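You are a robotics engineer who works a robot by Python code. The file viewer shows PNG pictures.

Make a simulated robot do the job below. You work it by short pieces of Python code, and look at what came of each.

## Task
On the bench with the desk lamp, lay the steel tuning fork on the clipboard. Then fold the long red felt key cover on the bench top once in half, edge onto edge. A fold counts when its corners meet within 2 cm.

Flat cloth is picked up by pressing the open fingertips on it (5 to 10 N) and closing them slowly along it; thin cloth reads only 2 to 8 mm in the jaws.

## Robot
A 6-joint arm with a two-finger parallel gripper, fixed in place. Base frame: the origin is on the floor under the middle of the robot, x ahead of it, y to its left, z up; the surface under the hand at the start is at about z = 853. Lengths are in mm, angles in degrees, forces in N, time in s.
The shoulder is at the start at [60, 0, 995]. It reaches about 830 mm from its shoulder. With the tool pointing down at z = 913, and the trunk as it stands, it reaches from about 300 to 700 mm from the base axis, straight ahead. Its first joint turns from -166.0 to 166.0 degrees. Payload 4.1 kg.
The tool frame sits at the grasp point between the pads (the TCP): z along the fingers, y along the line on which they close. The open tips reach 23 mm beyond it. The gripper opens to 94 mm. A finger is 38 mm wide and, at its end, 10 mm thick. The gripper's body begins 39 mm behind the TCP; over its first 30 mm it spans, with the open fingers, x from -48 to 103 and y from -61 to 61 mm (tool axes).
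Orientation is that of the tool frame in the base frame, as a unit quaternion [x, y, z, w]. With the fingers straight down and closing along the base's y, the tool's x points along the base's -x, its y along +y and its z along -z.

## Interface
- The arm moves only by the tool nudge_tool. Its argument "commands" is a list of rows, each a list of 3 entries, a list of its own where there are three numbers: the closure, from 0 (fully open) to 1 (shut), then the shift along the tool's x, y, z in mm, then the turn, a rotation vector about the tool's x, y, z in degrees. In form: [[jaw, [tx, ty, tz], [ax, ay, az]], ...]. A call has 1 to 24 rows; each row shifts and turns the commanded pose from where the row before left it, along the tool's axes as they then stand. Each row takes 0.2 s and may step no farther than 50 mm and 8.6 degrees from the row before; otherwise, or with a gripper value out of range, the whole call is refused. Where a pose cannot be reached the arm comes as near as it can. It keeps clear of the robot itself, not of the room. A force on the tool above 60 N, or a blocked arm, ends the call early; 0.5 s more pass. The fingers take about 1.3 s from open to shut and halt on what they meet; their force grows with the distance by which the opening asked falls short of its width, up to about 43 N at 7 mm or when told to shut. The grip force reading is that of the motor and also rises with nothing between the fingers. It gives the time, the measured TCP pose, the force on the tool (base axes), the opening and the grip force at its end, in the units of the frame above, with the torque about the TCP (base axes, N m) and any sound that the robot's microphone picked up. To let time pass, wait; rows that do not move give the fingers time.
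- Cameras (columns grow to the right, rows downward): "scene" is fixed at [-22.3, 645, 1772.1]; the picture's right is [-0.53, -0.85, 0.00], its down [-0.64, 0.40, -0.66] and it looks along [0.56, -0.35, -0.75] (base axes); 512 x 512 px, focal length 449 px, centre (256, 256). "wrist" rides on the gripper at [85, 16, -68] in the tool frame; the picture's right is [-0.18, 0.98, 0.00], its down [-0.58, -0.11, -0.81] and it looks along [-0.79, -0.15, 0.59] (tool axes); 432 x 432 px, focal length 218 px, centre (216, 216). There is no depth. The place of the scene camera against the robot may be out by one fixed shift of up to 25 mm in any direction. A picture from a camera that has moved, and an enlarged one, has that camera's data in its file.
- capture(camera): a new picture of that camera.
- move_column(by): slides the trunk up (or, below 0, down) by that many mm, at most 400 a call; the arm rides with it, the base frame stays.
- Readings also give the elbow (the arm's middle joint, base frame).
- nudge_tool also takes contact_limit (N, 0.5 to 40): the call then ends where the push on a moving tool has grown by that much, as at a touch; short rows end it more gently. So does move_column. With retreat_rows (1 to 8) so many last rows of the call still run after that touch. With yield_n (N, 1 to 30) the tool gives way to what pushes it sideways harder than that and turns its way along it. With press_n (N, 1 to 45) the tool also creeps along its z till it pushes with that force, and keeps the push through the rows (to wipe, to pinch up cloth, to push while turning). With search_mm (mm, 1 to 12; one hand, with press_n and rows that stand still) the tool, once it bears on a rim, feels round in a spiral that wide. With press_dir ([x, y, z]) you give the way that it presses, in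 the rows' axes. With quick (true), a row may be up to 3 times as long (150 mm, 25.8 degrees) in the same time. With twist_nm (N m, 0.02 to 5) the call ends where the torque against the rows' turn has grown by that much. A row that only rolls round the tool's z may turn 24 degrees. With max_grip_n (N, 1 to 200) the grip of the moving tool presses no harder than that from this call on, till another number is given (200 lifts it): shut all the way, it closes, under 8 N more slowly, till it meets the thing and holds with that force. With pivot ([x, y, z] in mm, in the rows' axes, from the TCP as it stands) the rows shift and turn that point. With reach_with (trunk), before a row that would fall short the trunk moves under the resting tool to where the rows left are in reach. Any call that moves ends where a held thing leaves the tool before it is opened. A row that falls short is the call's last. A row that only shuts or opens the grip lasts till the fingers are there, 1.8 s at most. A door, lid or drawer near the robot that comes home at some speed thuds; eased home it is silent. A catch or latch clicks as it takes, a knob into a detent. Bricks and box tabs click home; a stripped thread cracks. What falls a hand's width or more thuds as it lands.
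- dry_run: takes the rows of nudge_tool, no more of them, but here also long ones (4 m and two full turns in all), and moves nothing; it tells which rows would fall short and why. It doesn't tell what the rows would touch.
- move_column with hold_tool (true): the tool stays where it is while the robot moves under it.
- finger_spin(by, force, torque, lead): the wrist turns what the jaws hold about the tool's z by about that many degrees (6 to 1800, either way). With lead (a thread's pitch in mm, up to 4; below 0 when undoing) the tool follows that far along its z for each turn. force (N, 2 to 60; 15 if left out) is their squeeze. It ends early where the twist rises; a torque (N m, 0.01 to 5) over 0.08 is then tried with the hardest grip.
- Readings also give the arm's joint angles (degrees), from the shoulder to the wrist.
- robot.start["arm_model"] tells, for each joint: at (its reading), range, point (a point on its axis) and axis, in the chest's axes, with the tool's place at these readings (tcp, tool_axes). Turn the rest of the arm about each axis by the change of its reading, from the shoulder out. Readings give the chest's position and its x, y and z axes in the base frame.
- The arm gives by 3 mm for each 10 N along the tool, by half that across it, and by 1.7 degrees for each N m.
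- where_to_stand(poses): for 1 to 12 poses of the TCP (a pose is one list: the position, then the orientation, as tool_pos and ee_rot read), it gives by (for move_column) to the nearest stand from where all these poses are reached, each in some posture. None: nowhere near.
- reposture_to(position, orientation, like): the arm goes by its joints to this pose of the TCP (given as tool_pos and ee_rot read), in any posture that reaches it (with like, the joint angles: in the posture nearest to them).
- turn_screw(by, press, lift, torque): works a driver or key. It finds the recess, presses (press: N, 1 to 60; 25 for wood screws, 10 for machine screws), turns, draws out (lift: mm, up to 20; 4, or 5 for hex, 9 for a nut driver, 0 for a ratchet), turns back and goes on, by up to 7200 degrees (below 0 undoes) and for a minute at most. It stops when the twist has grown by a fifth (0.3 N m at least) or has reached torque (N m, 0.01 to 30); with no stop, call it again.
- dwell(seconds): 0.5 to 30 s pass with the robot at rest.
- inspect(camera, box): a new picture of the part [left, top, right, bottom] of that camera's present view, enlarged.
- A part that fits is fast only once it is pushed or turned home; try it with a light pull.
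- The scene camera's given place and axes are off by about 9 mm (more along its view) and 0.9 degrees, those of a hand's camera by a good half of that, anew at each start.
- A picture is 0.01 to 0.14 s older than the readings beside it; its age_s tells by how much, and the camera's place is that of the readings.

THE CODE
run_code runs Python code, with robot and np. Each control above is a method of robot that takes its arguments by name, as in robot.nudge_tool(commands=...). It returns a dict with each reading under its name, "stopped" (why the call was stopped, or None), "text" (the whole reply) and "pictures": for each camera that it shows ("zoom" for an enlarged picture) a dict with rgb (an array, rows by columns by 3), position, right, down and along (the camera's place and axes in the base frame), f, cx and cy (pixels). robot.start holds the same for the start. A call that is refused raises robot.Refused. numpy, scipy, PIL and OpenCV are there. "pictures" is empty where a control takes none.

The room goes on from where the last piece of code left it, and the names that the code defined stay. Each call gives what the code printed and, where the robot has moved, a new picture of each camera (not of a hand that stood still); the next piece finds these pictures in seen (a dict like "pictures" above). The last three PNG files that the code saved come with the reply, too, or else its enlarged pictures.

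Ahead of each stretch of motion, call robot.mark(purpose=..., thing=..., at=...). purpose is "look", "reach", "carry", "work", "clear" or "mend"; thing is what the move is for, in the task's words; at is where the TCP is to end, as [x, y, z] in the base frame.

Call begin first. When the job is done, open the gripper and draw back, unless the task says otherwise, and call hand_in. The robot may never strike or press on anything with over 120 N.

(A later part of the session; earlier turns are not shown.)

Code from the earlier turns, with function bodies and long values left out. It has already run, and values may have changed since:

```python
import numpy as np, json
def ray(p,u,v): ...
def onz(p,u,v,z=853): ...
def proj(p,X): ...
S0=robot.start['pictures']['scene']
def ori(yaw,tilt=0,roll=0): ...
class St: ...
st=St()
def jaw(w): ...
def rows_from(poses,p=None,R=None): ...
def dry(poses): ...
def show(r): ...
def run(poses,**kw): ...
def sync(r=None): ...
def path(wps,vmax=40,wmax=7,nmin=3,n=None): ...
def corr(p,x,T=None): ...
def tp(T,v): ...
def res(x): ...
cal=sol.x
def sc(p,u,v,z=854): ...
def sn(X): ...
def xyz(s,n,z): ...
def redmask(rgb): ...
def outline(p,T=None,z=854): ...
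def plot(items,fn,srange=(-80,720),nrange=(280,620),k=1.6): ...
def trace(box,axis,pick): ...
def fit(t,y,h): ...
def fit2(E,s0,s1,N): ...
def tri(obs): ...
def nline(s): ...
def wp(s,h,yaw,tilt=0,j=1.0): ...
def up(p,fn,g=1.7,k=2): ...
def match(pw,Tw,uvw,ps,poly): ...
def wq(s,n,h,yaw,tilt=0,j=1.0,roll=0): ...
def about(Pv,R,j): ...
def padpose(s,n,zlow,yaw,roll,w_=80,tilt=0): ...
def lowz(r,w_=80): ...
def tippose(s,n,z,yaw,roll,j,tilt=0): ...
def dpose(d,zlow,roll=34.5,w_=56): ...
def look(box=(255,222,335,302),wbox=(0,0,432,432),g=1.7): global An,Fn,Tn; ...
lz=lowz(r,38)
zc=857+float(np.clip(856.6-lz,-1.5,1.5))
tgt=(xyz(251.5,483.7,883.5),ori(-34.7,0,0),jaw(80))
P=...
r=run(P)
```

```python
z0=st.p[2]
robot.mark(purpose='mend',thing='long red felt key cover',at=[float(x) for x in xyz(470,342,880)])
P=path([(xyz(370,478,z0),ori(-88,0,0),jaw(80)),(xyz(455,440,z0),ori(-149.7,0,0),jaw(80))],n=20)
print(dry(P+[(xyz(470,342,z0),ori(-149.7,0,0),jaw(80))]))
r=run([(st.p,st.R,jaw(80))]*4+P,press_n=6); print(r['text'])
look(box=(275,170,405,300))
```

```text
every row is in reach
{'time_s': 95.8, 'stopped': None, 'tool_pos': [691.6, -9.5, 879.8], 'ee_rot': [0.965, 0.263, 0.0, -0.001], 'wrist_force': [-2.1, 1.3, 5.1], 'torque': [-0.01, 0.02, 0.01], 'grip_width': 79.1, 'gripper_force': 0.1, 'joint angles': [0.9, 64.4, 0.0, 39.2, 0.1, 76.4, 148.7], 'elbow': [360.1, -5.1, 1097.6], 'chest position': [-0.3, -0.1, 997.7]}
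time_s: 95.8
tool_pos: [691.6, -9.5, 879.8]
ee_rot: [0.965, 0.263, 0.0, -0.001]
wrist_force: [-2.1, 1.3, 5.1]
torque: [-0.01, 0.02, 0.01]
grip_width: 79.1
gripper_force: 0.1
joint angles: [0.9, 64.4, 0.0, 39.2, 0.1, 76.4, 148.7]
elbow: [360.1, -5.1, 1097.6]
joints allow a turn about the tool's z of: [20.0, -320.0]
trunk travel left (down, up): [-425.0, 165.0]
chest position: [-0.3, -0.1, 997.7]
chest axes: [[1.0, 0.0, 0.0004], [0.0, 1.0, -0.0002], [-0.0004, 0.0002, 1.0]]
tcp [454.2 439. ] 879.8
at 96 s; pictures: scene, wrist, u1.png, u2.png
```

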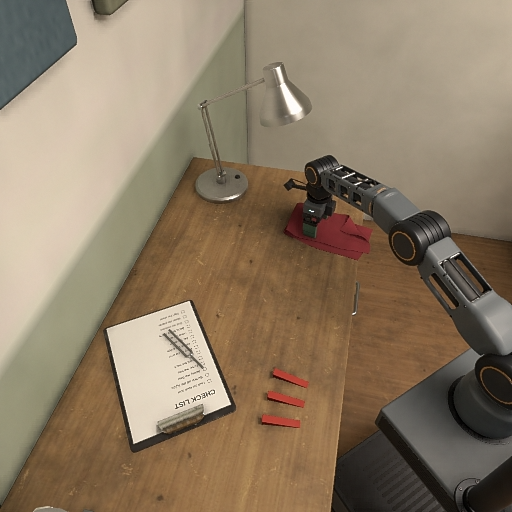

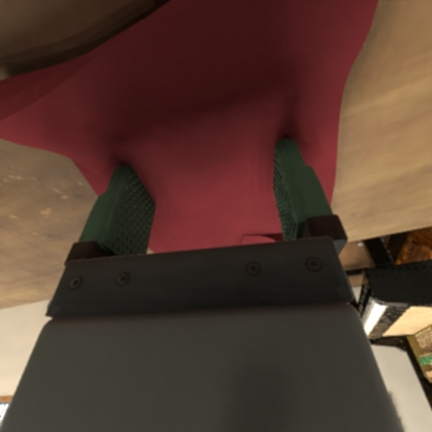

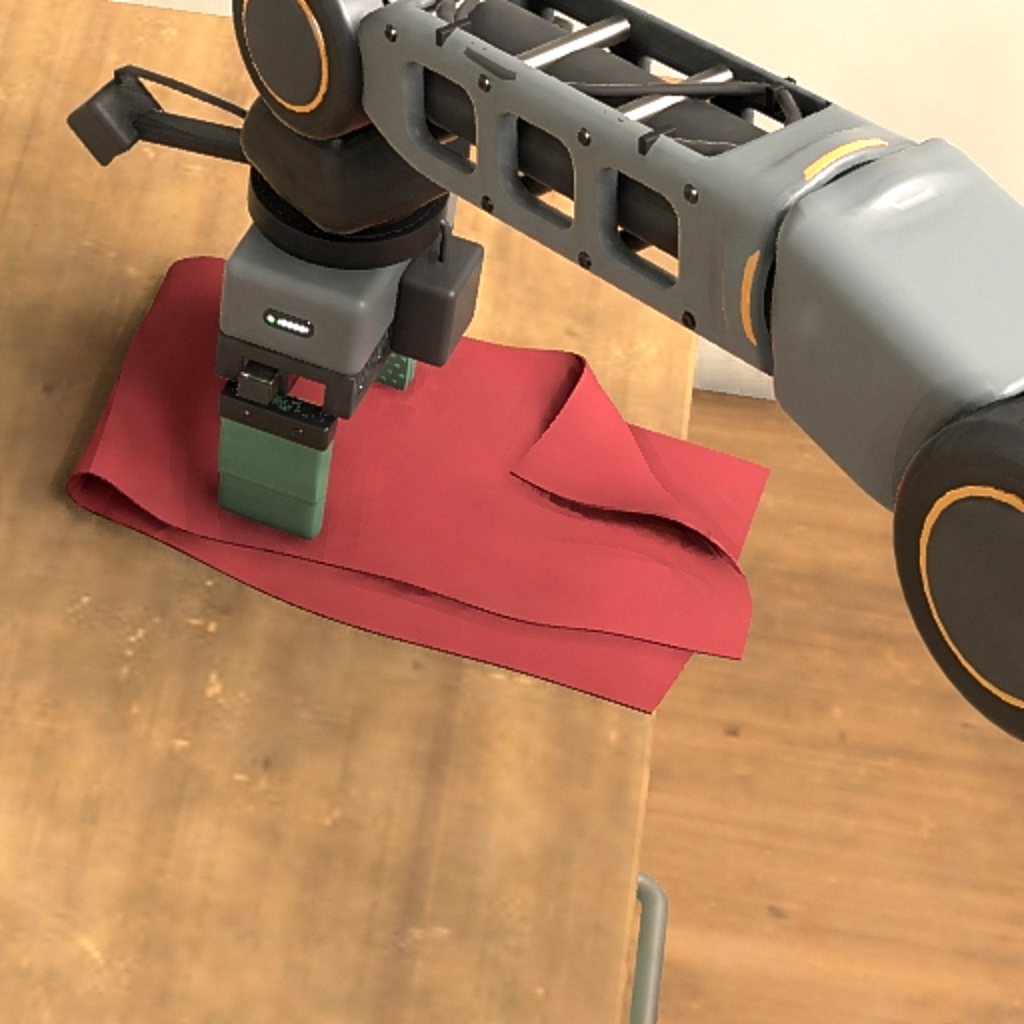

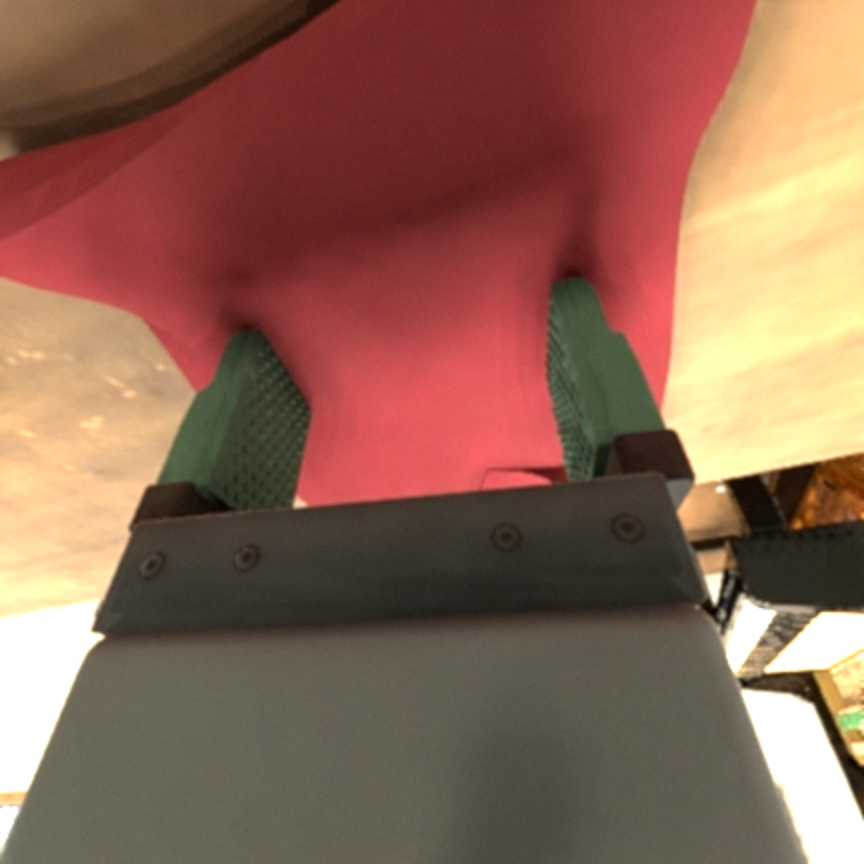

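```python
sync(r); R_=ori(-149.7,0,0); st.R=R_; z0=st.p[2]
P=path([(xyz(468,345,z0),R_,jaw(80))],n=10)
r=run(P,press_n=6)
look(box=(290,175,410,295))
```

```text
{'time_s': 98.3, 'stopped': None, 'tool_pos': [637.0, -85.5, 879.0], 'ee_rot': [0.965, 0.261, 0.002, -0.001], 'wrist_force': [1.7, 1.3, 6.0], 'torque': [0.04, -0.02, -0.05], 'grip_width': 79.1, 'gripper_force': 0.1, 'joint angles': [8.5, 50.4, 0.0, 65.2, 0.2, 64.3, 141.1], 'elbow': [320.9, -36.5, 1166.2], 'chest position': [-0.1, -0.0, 997.7]}
tcp [469.1 346.6] 879.0
at 99 s; pictures: scene, wrist, u1.png, u2.png
```

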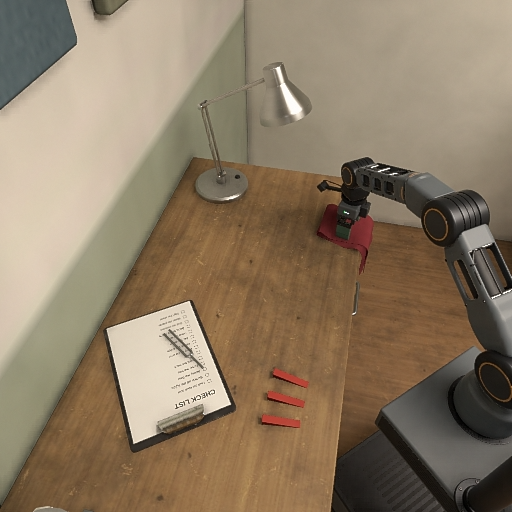

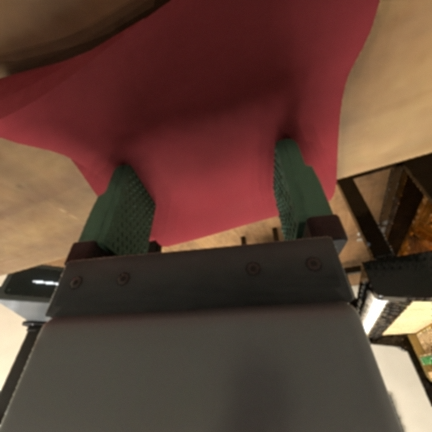

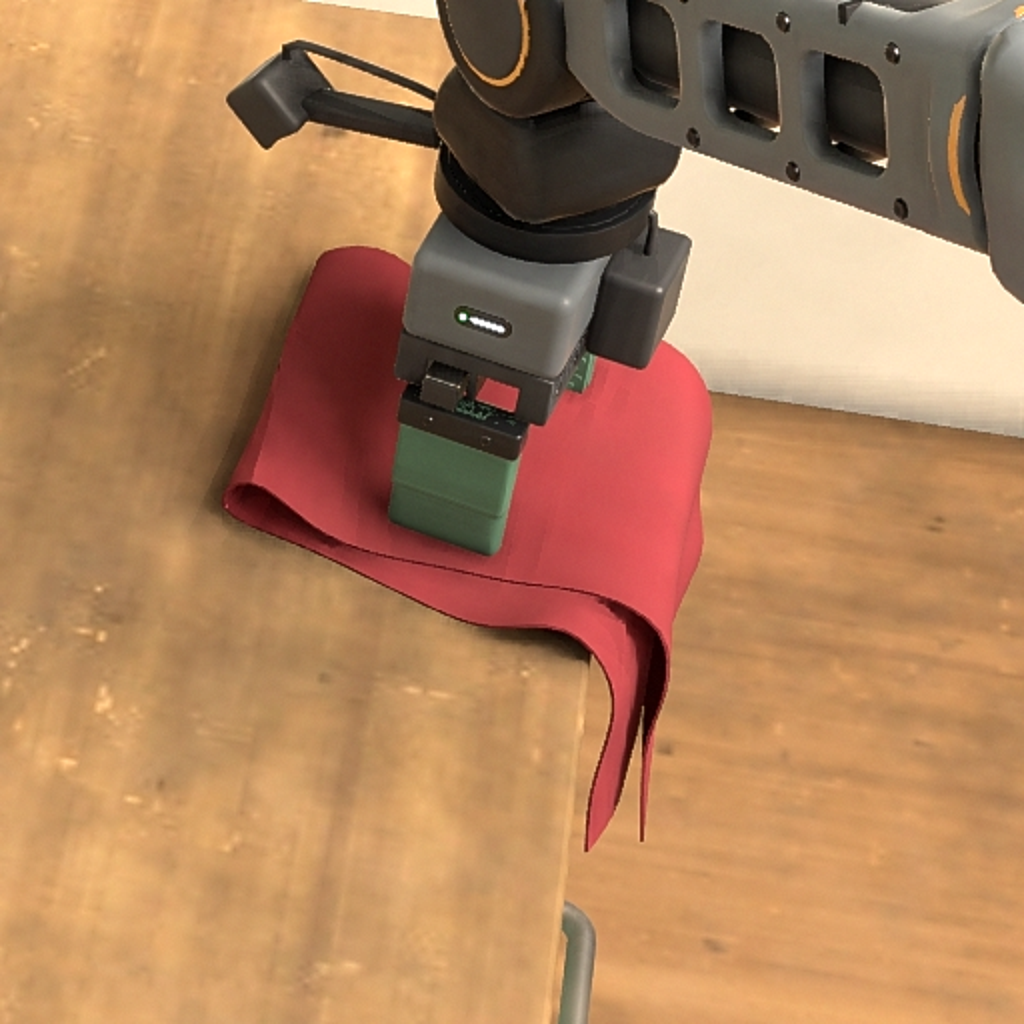

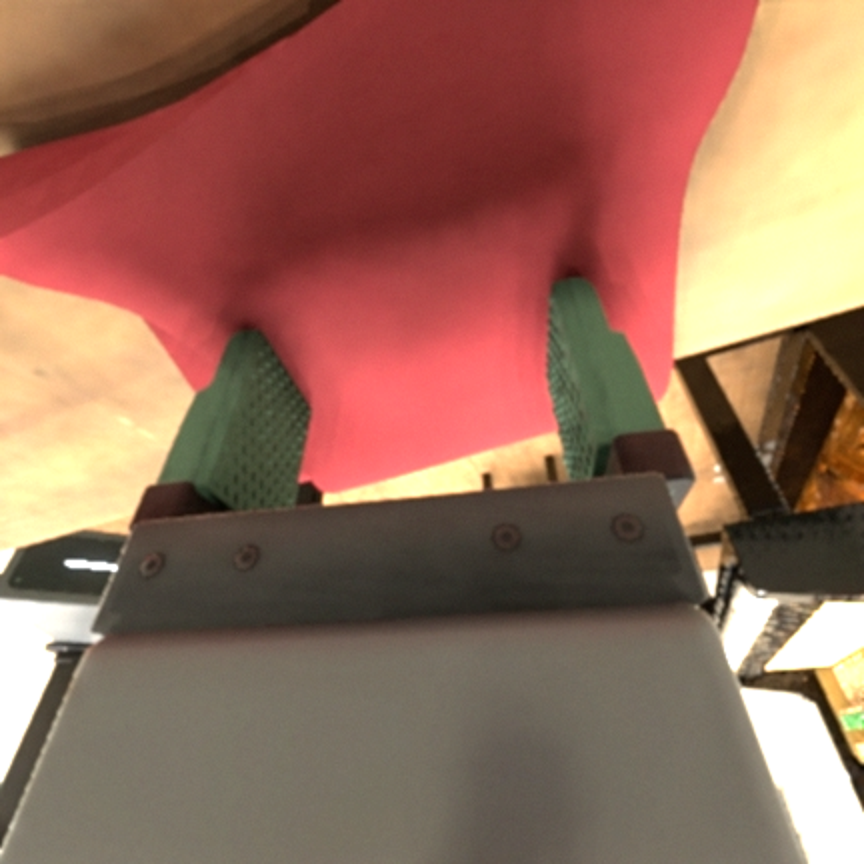

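```python
z_=robot.inspect(camera='scene',box=[335,205,405,280])['pictures']['zoom'];up(z_,'u1.png',1.8)
for nm,X in dict(FAopen=xyz(508,283,720),FAside=xyz(535,285,800),C_if_folded=xyz(470,282,830),FB=xyz(400,285,745)).items(): print(nm,proj(corr(z_,cal),X)*2)
```

```text
FAopen [416.4 650.6]
FAside [475.  326.3]
C_if_folded [493.6 435.4]
FB [391.1 926.6]
at 100 s; pictures: u1.png
```

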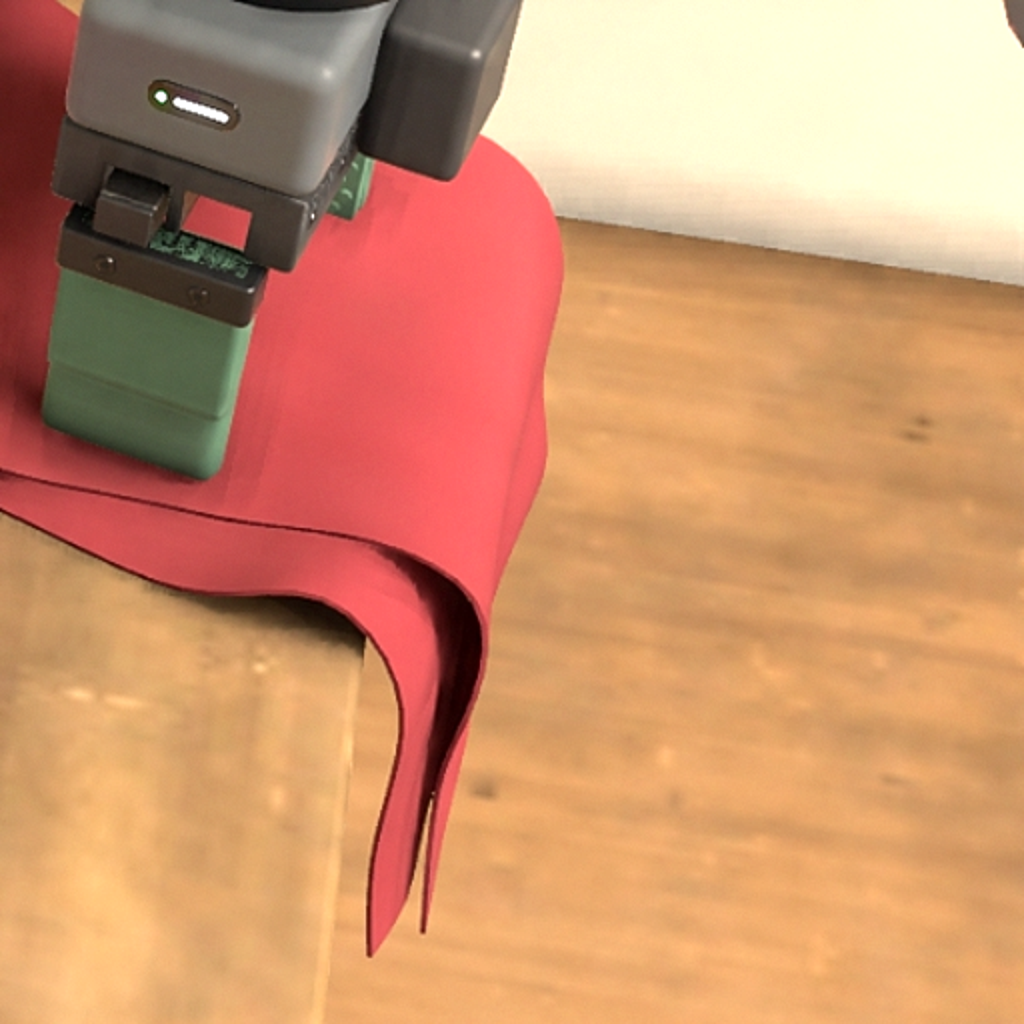

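```python
sync(r); st.R=ori(-149.7,0,0); z0=st.p[2]
robot.mark(purpose='mend',thing='long red felt key cover',at=[float(x) for x in xyz(345,530,880)])
P=path([(xyz(455,425,z0),ori(-148,0,0),jaw(80)),(xyz(405,492,z0),ori(-142,0,0),jaw(80)),(xyz(345,530,z0),ori(-135,0,0),jaw(80))],n=20)
print(dry(P))
r=run(P,press_n=6)
look(box=(240,195,370,325))
```

```text
every row is in reach
{'time_s': 104.1, 'stopped': None, 'tool_pos': [678.3, 130.1, 879.2], 'ee_rot': [0.924, 0.383, 0.0, 0.001], 'wrist_force': [0.9, -1.7, 5.3], 'torque': [-0.02, 0.05, -0.01], 'grip_width': 79.1, 'gripper_force': 0.0, 'joint angles': [-11.9, 63.7, 0.0, 40.6, -0.1, 75.6, 147.0], 'elbow': [345.5, 59.2, 1100.3], 'chest position': [-0.2, -0.4, 997.7]}
tcp [346.2 528.5] 879.2
at 104 s; pictures: scene, wrist, u1.png, u2.png
```

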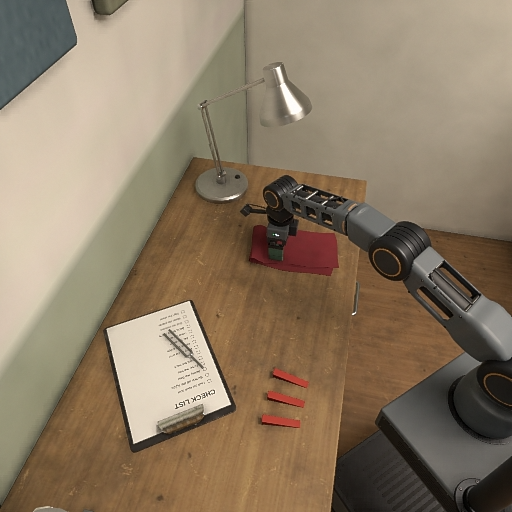

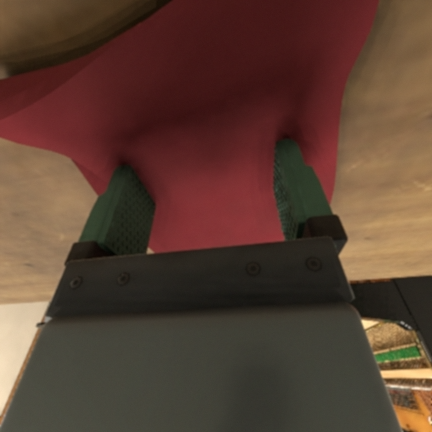

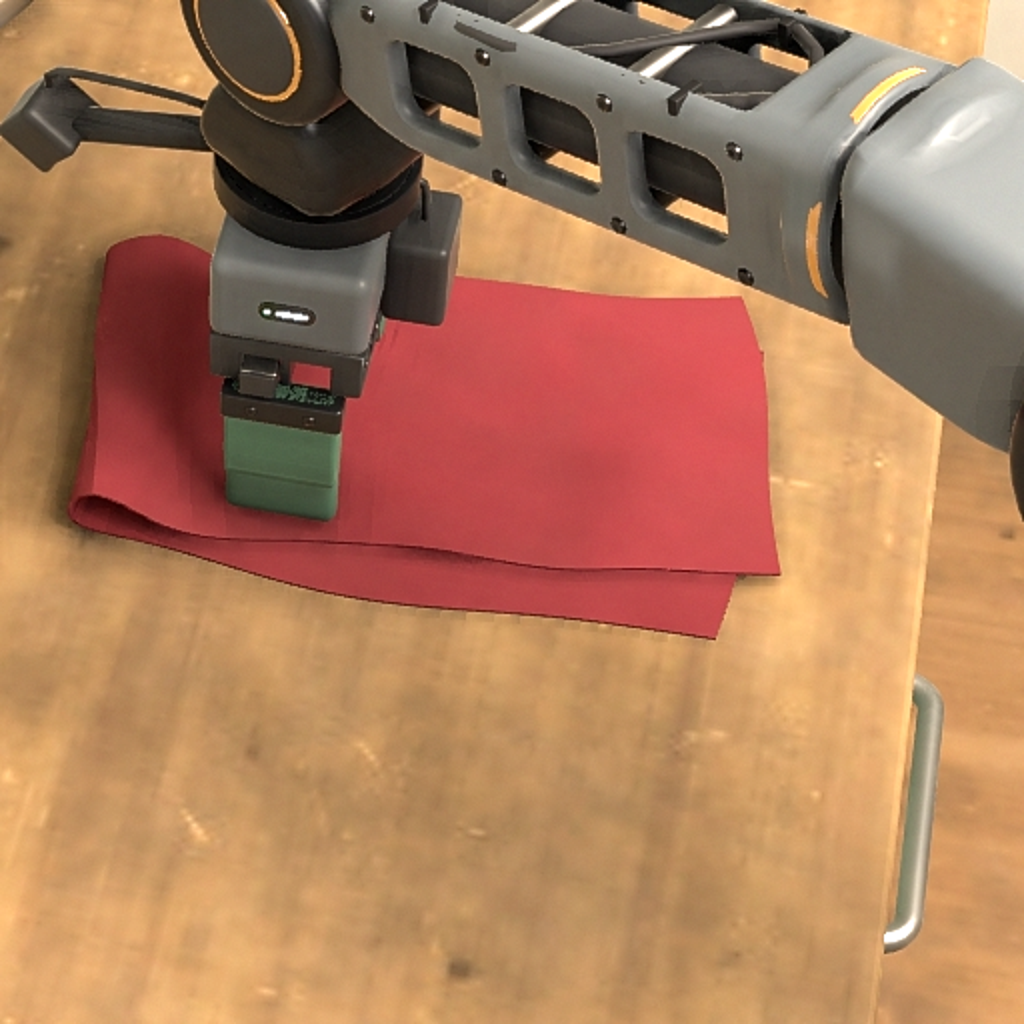

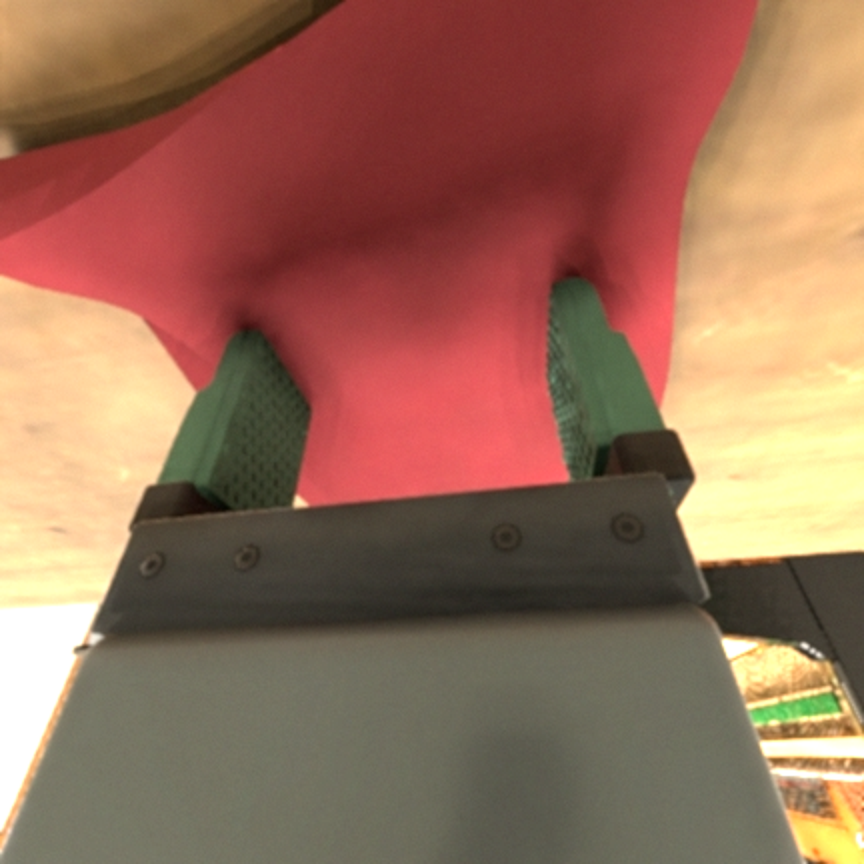

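```python
Fz=robot.inspect(camera='scene',box=[295,215,365,285])['pictures']['zoom'];up(Fz,'u1.png',1.5)
for nm,(u,v,z) in dict(FA=(741,296,854.5),FC=(763,351,854.5),FB=(780,575,854.5),FD=(717,639,854.5),cross=(736,574,855),foldFB=(70,512,860),foldFA=(107,252,860),mid=(768,460,855)).items():
    print(nm,sn(sc(Fn,u/2,v/2,z)))
```

```text
FA [440.6 383.7]
FC [414.1 372.7]
FB [308.1 355.3]
FD [274.9 373.1]
cross [304.8 370.1]
foldFB [278.2 599.4]
foldFA [406.8 616.5]
mid [360.3 365.1]
at 104 s; pictures: u1.png
```

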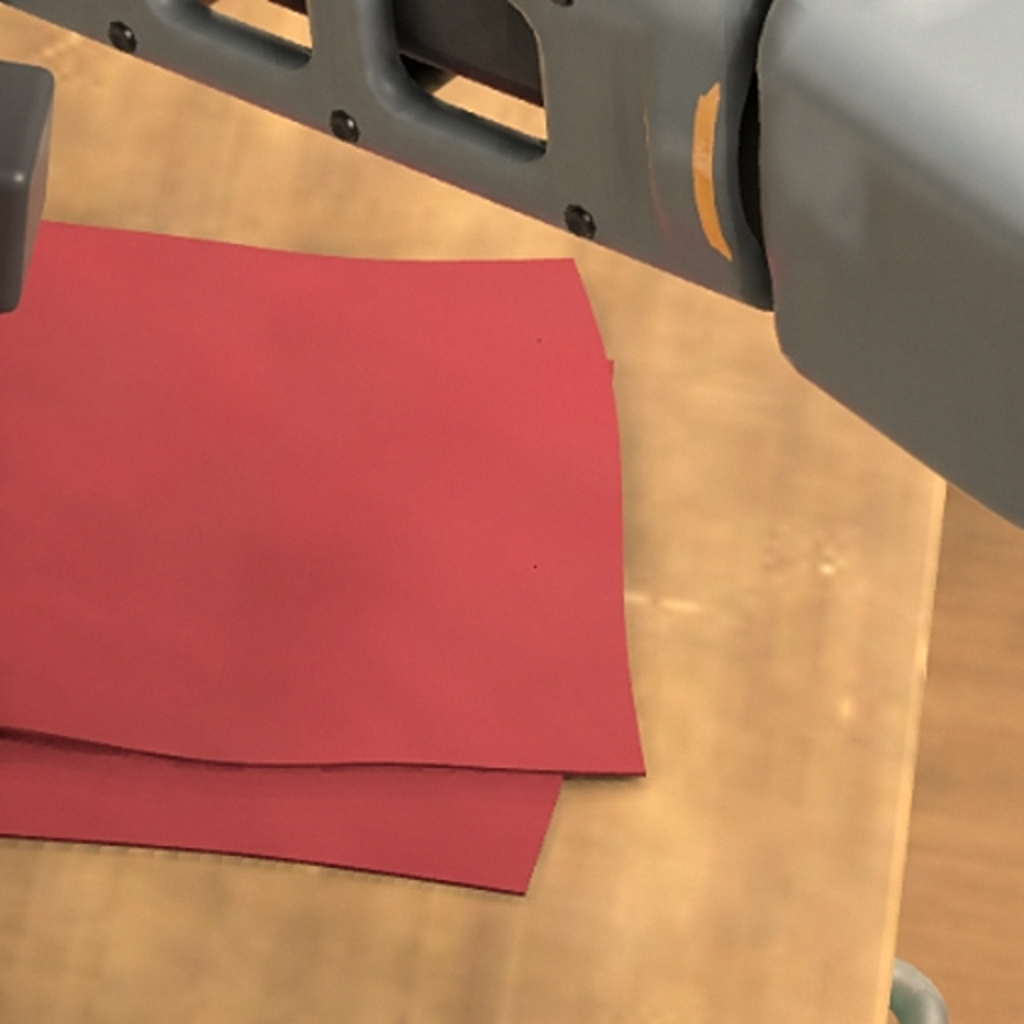

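```python
sync(r); st.R=ori(-135,0,0); z0=st.p[2]
Rc=ori(-128,0,0)
tg=xyz(303,346,887)
robot.mark(purpose='mend',thing='long red felt key cover',at=[float(x) for x in xyz(303,346,878)])
P=path([(xyz(346,526,z0+18),ori(-135,0,0),jaw(78)),(xyz(325,440,908),ori(-132,0,0),jaw(45)),(xyz(304,351,898),Rc,jaw(22)),(tg,Rc,jaw(22))],vmax=28)
print(len(P),dry(P))
r=run(P)
look(box=(295,215,365,285),wbox=(110,40,330,260))
```

```text
10 every row is in reach
{'time_s': 106.6, 'stopped': None, 'tool_pos': [515.4, 33.4, 885.6], 'ee_rot': [0.899, 0.439, 0.001, 0.0], 'wrist_force': [0.3, 0.5, 0.7], 'torque': [-0.03, 0.01, 0.0], 'grip_width': 26.0, 'gripper_force': 0.0, 'joint angles': [-4.1, 28.3, 0.0, 102.7, -0.1, 48.9, 132.1], 'elbow': [239.4, 13.7, 1250.9], 'chest position': [0.1, -0.2, 997.7]}
tcp [299.1 345.1] 885.6
at 107 s; pictures: scene, wrist, u1.png, u2.png
```

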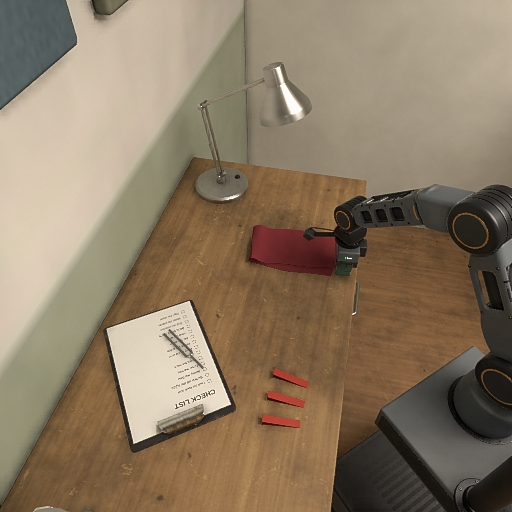

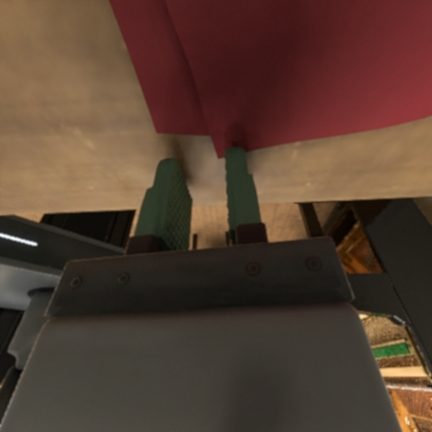

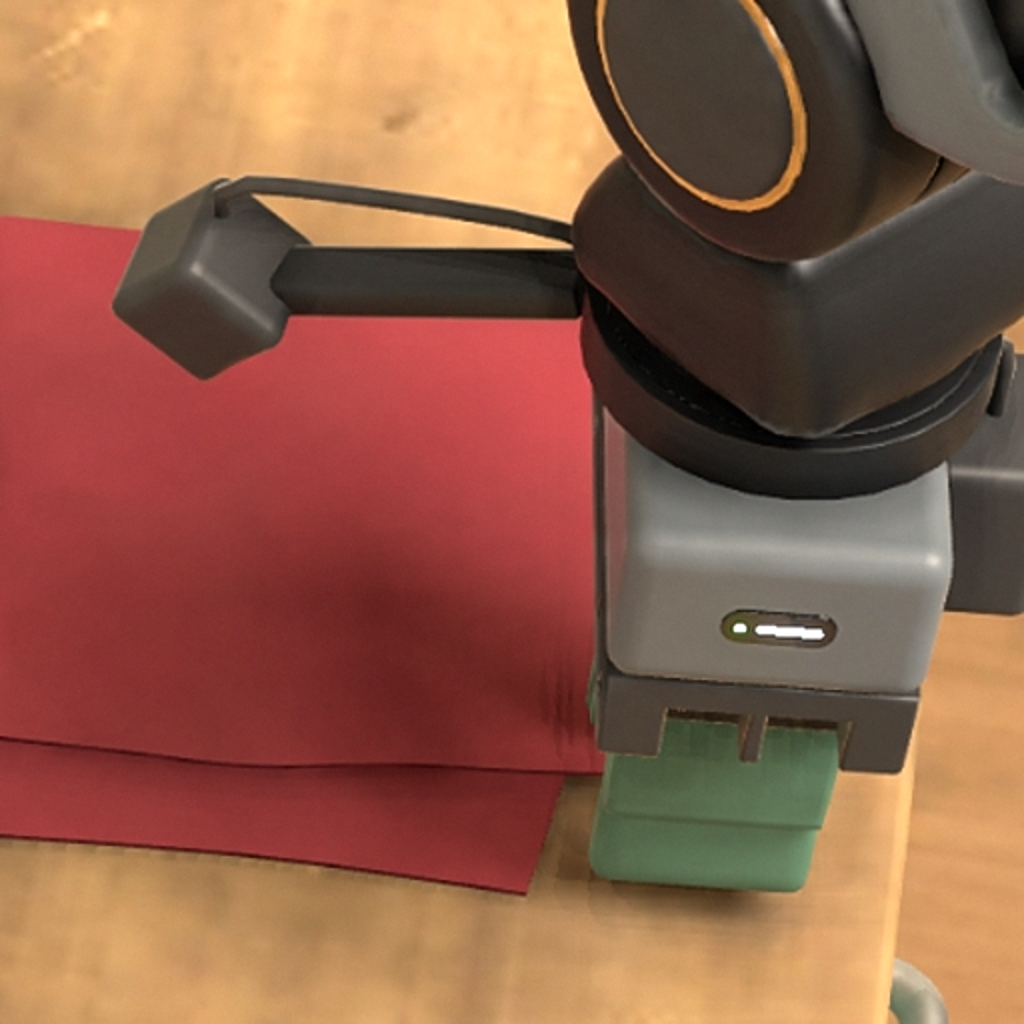

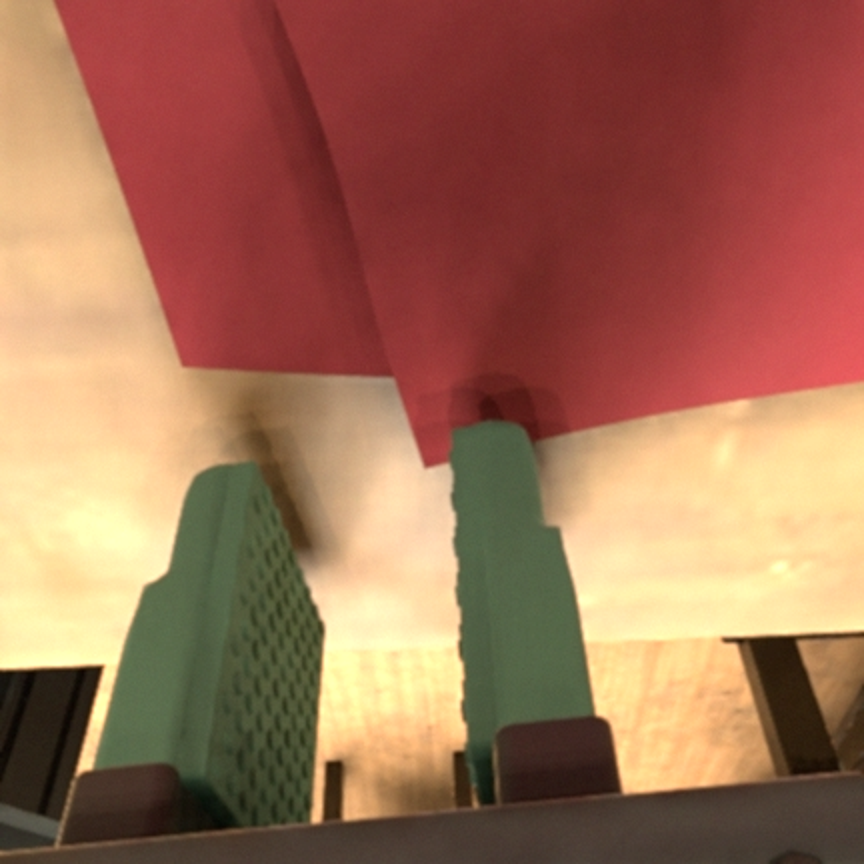

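```python
sync(r); Ac=corr(An,cal,Tn)
for nm,(u,v,z) in dict(FB=(426,468,855.5),FD=(183,366,854.5),cross=(395,377,855.5),edge2=(560,434,855.5),edge3=(860,383,856.5)).items():
    X=onz(Ac,u/2,v/2,z); print(nm,sn(X),Tn[1].inv().apply(X-Tn[0]))
print(st.last['grip_width'])
```

```text
FB [310.2 353.3] [ 6.8 12.  30.1]
FD [278.5 371.7] [ 28.9 -17.2  31.1]
cross [306.8 368.9] [22.7 10.5 30.2]
edge2 [329.7 358.2] [ 9.3 32.  30.1]
edge3 [369.4 364.7] [11.  72.2 29.2]
26.0
at 107 s; pictures: none, as the robot has not moved
```

```python
st.R=Rc
p1=st.p+Rc.apply([-3,5,0]); p1[2]=880
c0=sn(p1); pv=np.array([345,610.])
def arc(t):
    a=np.radians(-7.0*t); M=np.array([[np.cos(a),-np.sin(a)],[np.sin(a),np.cos(a)]]); q_=pv+M@(c0-pv)+[0,1.5*t]
    return (xyz(q_[0],q_[1],880),ori(-128-7.0*t,0,0),jaw(22))
robot.mark(purpose='mend',thing='long red felt key cover',at=[float(x) for x in arc(1)[0]])
r=run([(st.p+(p1-st.p)*[0.8,0.8,0.4],Rc,jaw(22)),(p1,Rc,jaw(22))])
ts=np.cumsum([0.5]+[1]*7+[0.5]);ts/=ts[-1]
r=run([arc(0)]*4+[arc(t) for t in ts],press_n=3)
look(box=(240,205,360,305),wbox=(0,0,432,432))
```

```text
{'time_s': 107.6, 'stopped': None, 'tool_pos': [519.6, 26.1, 878.5], 'ee_rot': [0.899, 0.438, -0.001, -0.001], 'wrist_force': [-0.9, -0.1, 0.1], 'torque': [0.01, -0.05, 0.0], 'grip_width': 22.2, 'gripper_force': 0.0, 'joint angles': [-3.2, 29.4, 0.0, 102.1, 0.1, 48.6, 131.0], 'elbow': [242.3, 9.4, 1247.2], 'chest position': [0.1, -0.2, 997.7]}
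{'time_s': 110.6, 'stopped': None, 'tool_pos': [502.8, 54.8, 877.8], 'ee_rot': [0.924, 0.382, 0.0, -0.002], 'wrist_force': [1.0, -1.6, 4.1], 'torque': [-0.03, -0.1, -0.02], 'grip_width': 22.0, 'gripper_force': 0.3, 'joint angles': [-6.9, 27.4, 0.0, 105.7, 0.4, 47.0, 141.8], 'elbow': [234.4, 23.3, 1254.6], 'chest position': [-0.0, -0.3, 997.8]}
tcp [275.  351.3] 877.8
at 111 s; pictures: scene, wrist, u1.png, u2.png
```

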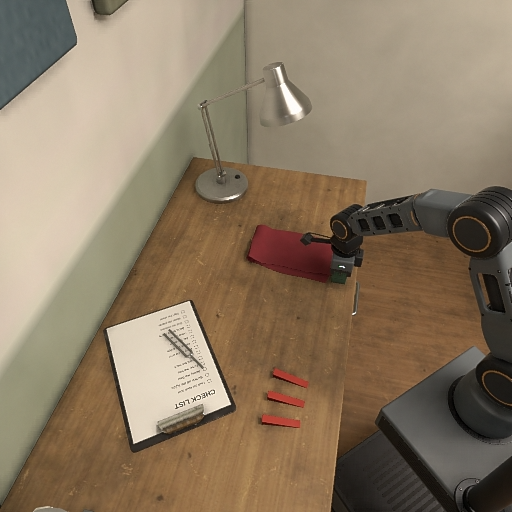

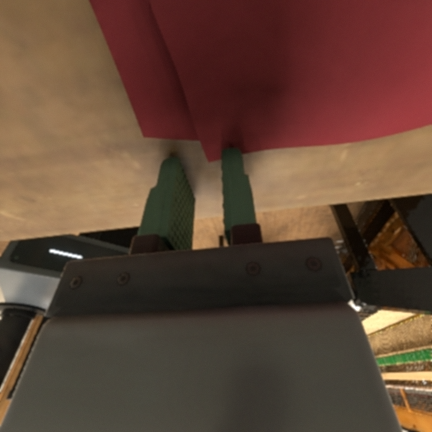

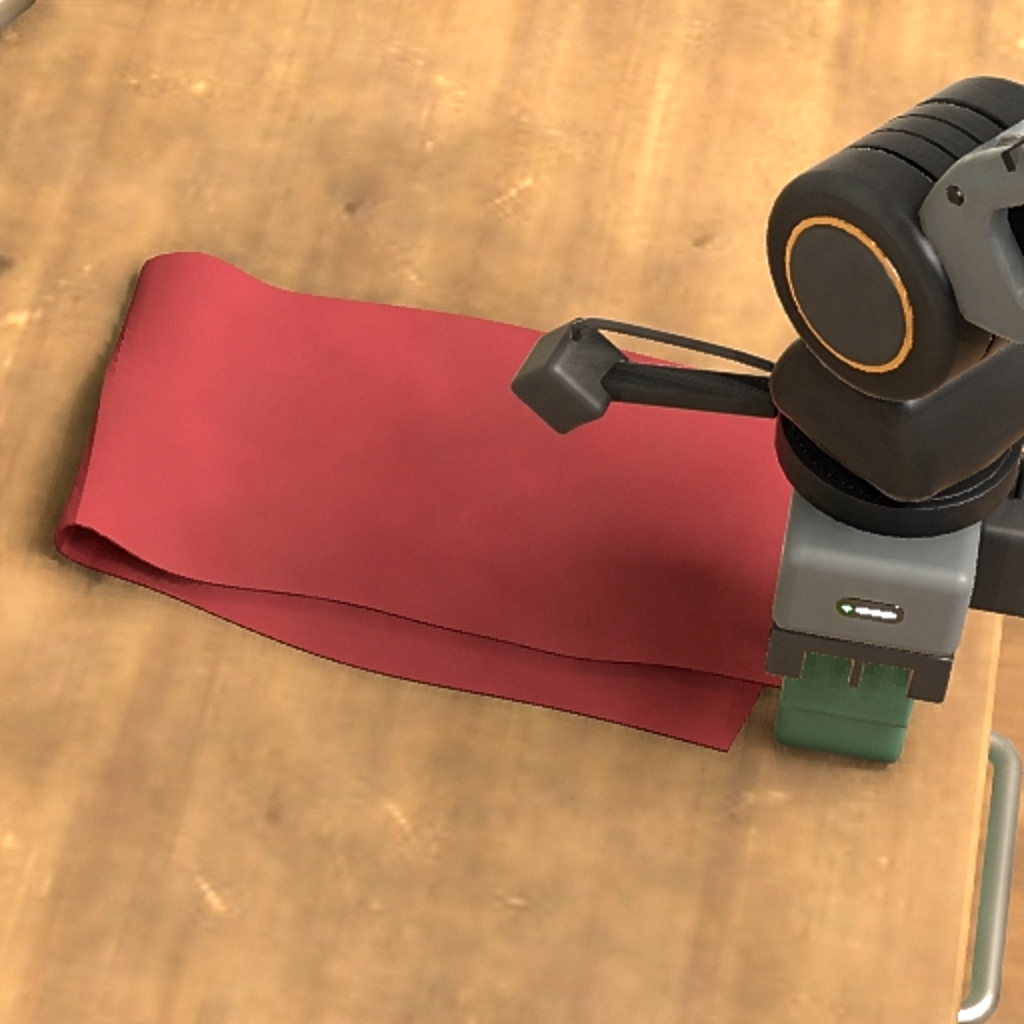

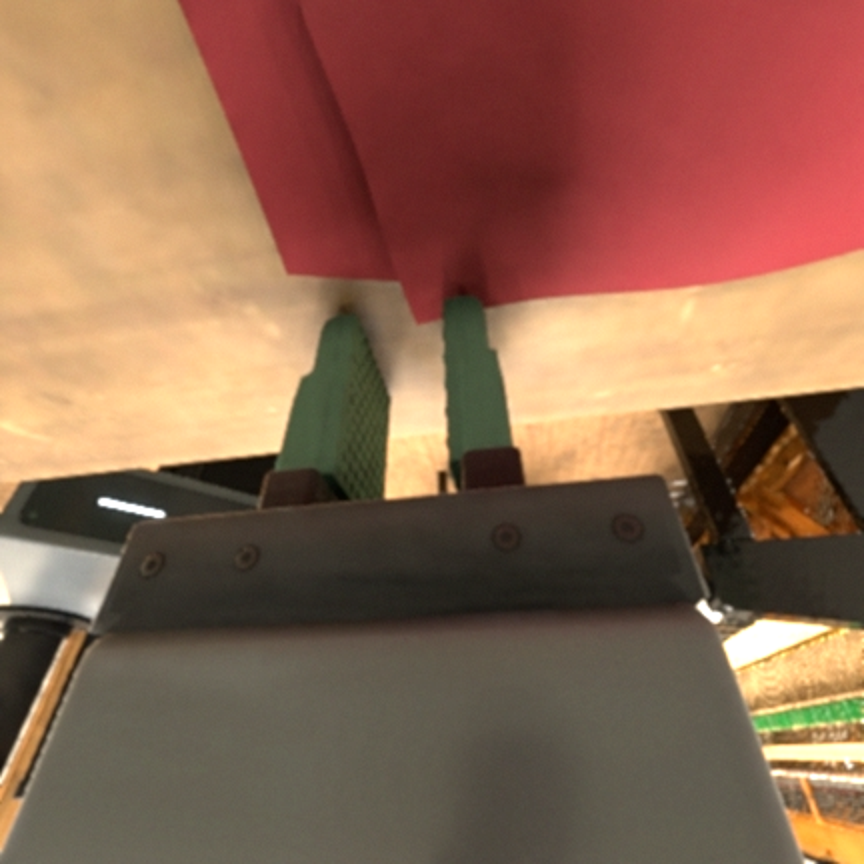

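```python
sync(r); print(r['text'])
Az=robot.inspect(camera='wrist',box=[120,70,290,240])['pictures']['zoom'];up(Az,'u2.png',1.9)
Ac=corr(An,cal,Tn)
for nm,(u,v,z) in dict(FB=(417,324,854.5),FD=(287,274,854.5),cross=(399,281,855),edge2=(500,303,855),edge3=(650,290,856.5),botside=(180,2,854.5),topside=(365,180,857)).items():
    X=onz(Ac,u/2,v/2,z); print(nm,sn(X),Tn[1].inv().apply(X-Tn[0]))
for v in ([19,11,23],[19,-11,23]): print(proj(corr(Az,cal,Tn),tp(Tn,v))*2)
```

```text
time_s: 110.6
tool_pos: [502.8, 54.8, 877.8]
ee_rot: [0.924, 0.382, 0.0, -0.002]
wrist_force: [1.0, -1.6, 4.1]
torque: [-0.03, -0.1, -0.02]
grip_width: 22.0
gripper_force: 0.3
joint angles: [-6.9, 27.4, 0.0, 105.7, 0.4, 47.0, 141.8]
elbow: [234.4, 23.3, 1254.6]
joints allow a turn about the tool's z of: [30.0, -310.0]
trunk travel left (down, up): [-425.0, 165.0]
chest position: [-0.0, -0.3, 997.8]
chest axes: [[1.0, 0.0, 0.0001], [0.0, 1.0, 0.0], [-0.0001, 0.0, 1.0]]
FB [280. 361.] [ 9.6  5.  23.3]
FD [251.1 382.5] [ 31.1 -24.   23.4]
cross [278.5 375.8] [24.4  3.4 22.8]
edge2 [303.4 364.4] [13.1 28.4 22.7]
edge3 [341.2 362.7] [11.5 66.2 21.1]
botside [256.2 431.9] [ 80.4 -19.   23.5]
topside [277.8 401.6] [50.2  2.6 20.9]
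[488.2 390.9]
[283.9 422.4]
at 111 s; pictures: u2.png
```

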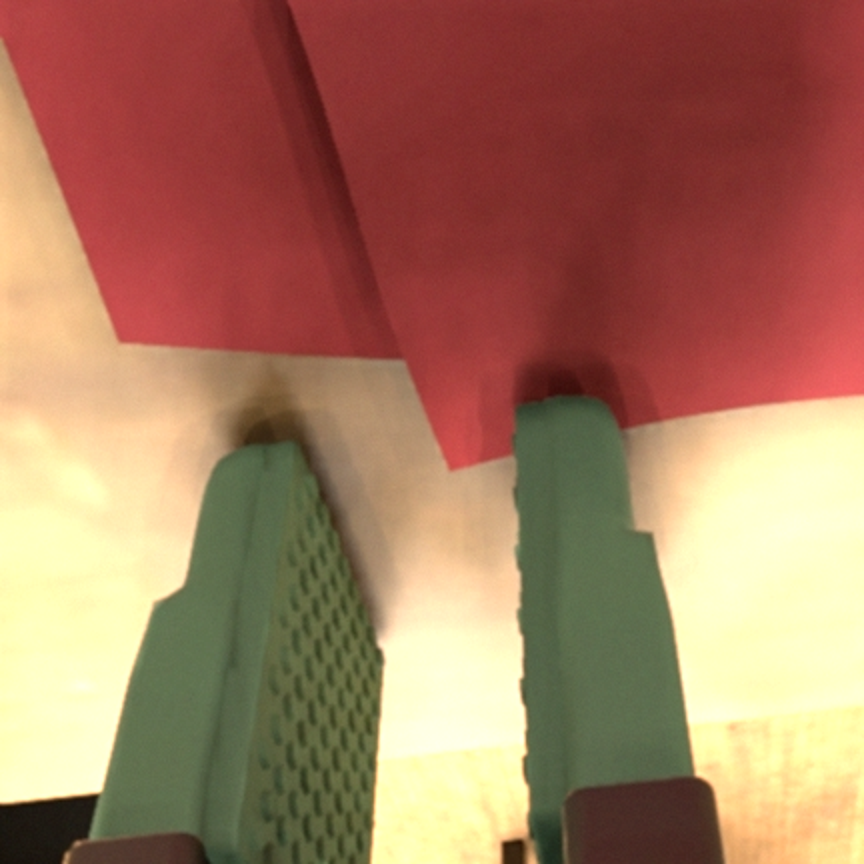

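```python
st.R=ori(-135,0,0)
def padB(s,n,zlow,yaw,roll=-5,w_=90):
    R=ori(yaw,0,roll); c=R.apply([0,w_/2,23]); low=R.apply([0,w_/2+4.5,23])[2]
    p=xyz(s,n,0)-c; p[2]=zlow-low
    return (p,R,jaw(w_))
tg=padB(424,396,864,-138)
robot.mark(purpose='mend',thing='long red felt key cover',at=[float(x) for x in padB(420,396,853,-138)[0]])
P=path([(st.p+[0,0,15],st.R,jaw(26)),(xyz(335,380,902),ori(-137,0,-3),jaw(75)),(tg[0]+[0,0,8],tg[1],tg[2]),tg],vmax=24)
print(len(P),dry(P))
r=run(P)
look(box=(270,210,370,300),wbox=(0,0,432,432))
```

```text
8 every row is in reach
{'time_s': 113.1, 'stopped': None, 'tool_pos': [611.1, 13.8, 890.1], 'ee_rot': [0.933, 0.358, -0.018, -0.042], 'wrist_force': [-0.8, 0.4, -0.1], 'torque': [0.01, 0.03, 0.0], 'grip_width': 90.2, 'gripper_force': 0.1, 'joint angles': [-0.2, 45.5, 0.0, 72.1, 4.1, 66.2, 136.4], 'elbow': [310.4, 2.6, 1185.7], 'chest position': [0.1, -0.2, 997.7]}
tcp [380.7 398.7] 890.1
at 113 s; pictures: scene, wrist, u1.png, u2.png
```

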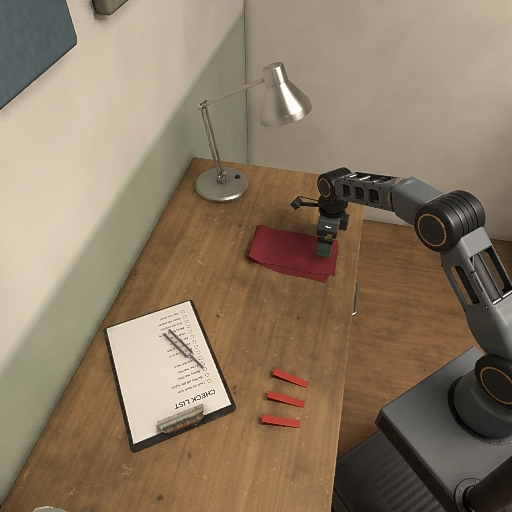

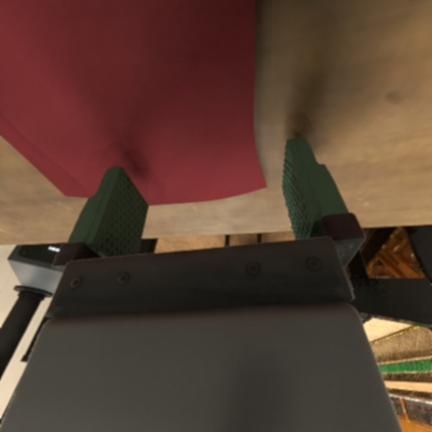

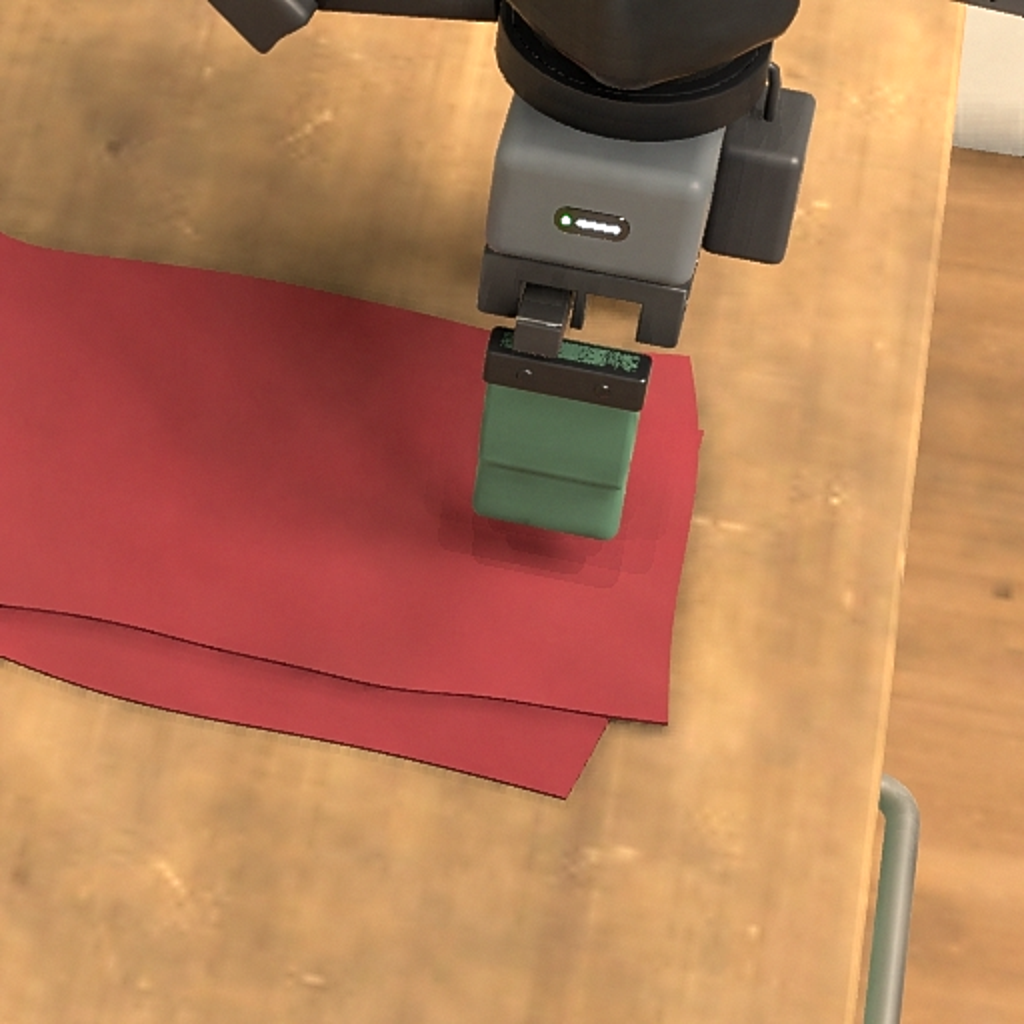

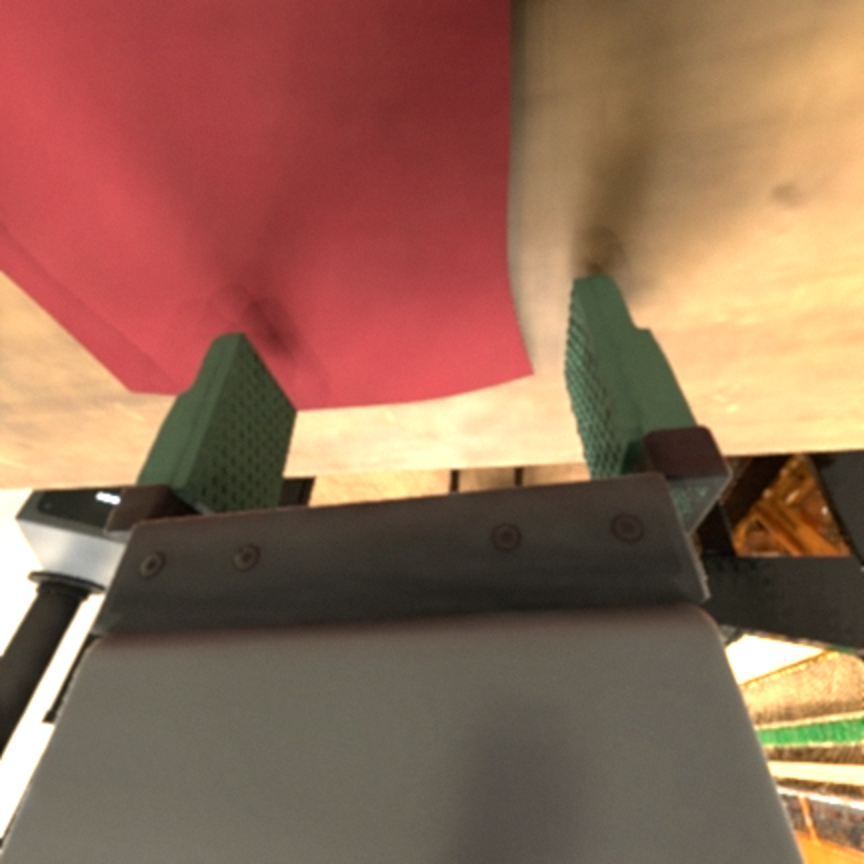

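```python
sync(r); Ac=corr(An,cal,Tn)
for nm,(u,v,z) in dict(FA=(533,375,854.5),e1=(517,320,854.5),e2=(508,260,854.5),e3=(508,180,854.5),e4=(511,80,854.5),FC=(448,396,854.5)).items():
    X=onz(Ac,u/2,v/2,z); print(nm,sn(X),Tn[1].inv().apply(X-Tn[0]))
for nm,(u,v,z) in dict(FA=(689,355,854.5),FC=(703,430,854.5),FB=(668,724,854.5),FD=(566,799,854.5)).items():
    print(nm,sn(sc(Fn,u/2,v/2,z)))
for v in ([19,45,23],[-19,45,23],[19,-45,23]): X=tp(Tn,v); print(sn(X),X[2].round(1),proj(Ac,X)*2)
```

```text
FA [415.3 370.7] [-26.   39.2  32.3]
e1 [411.7 395.9] [-1.  34.3 32.6]
e2 [410.9 416.7] [19.7 32.3 32.7]
e3 [412.8 437.1] [40.2 33.1 32.6]
e4 [415.1 455.5] [58.7 34.4 32.4]
FC [383.6 363.4] [-35.    8.1  35.1]
FA [413.9 371.5]
FC [386.  364.6]
FB [278.9 362.3]
FD [248.2 385.1]
[424.4 415.3] 863.0 [563.2 276.9]
[422.3 377.3] 863.2 [555.7 379.1]
[334.9 420.2] 871.2 [232.5 327.5]
at 113 s; pictures: none, as the robot has not moved
```

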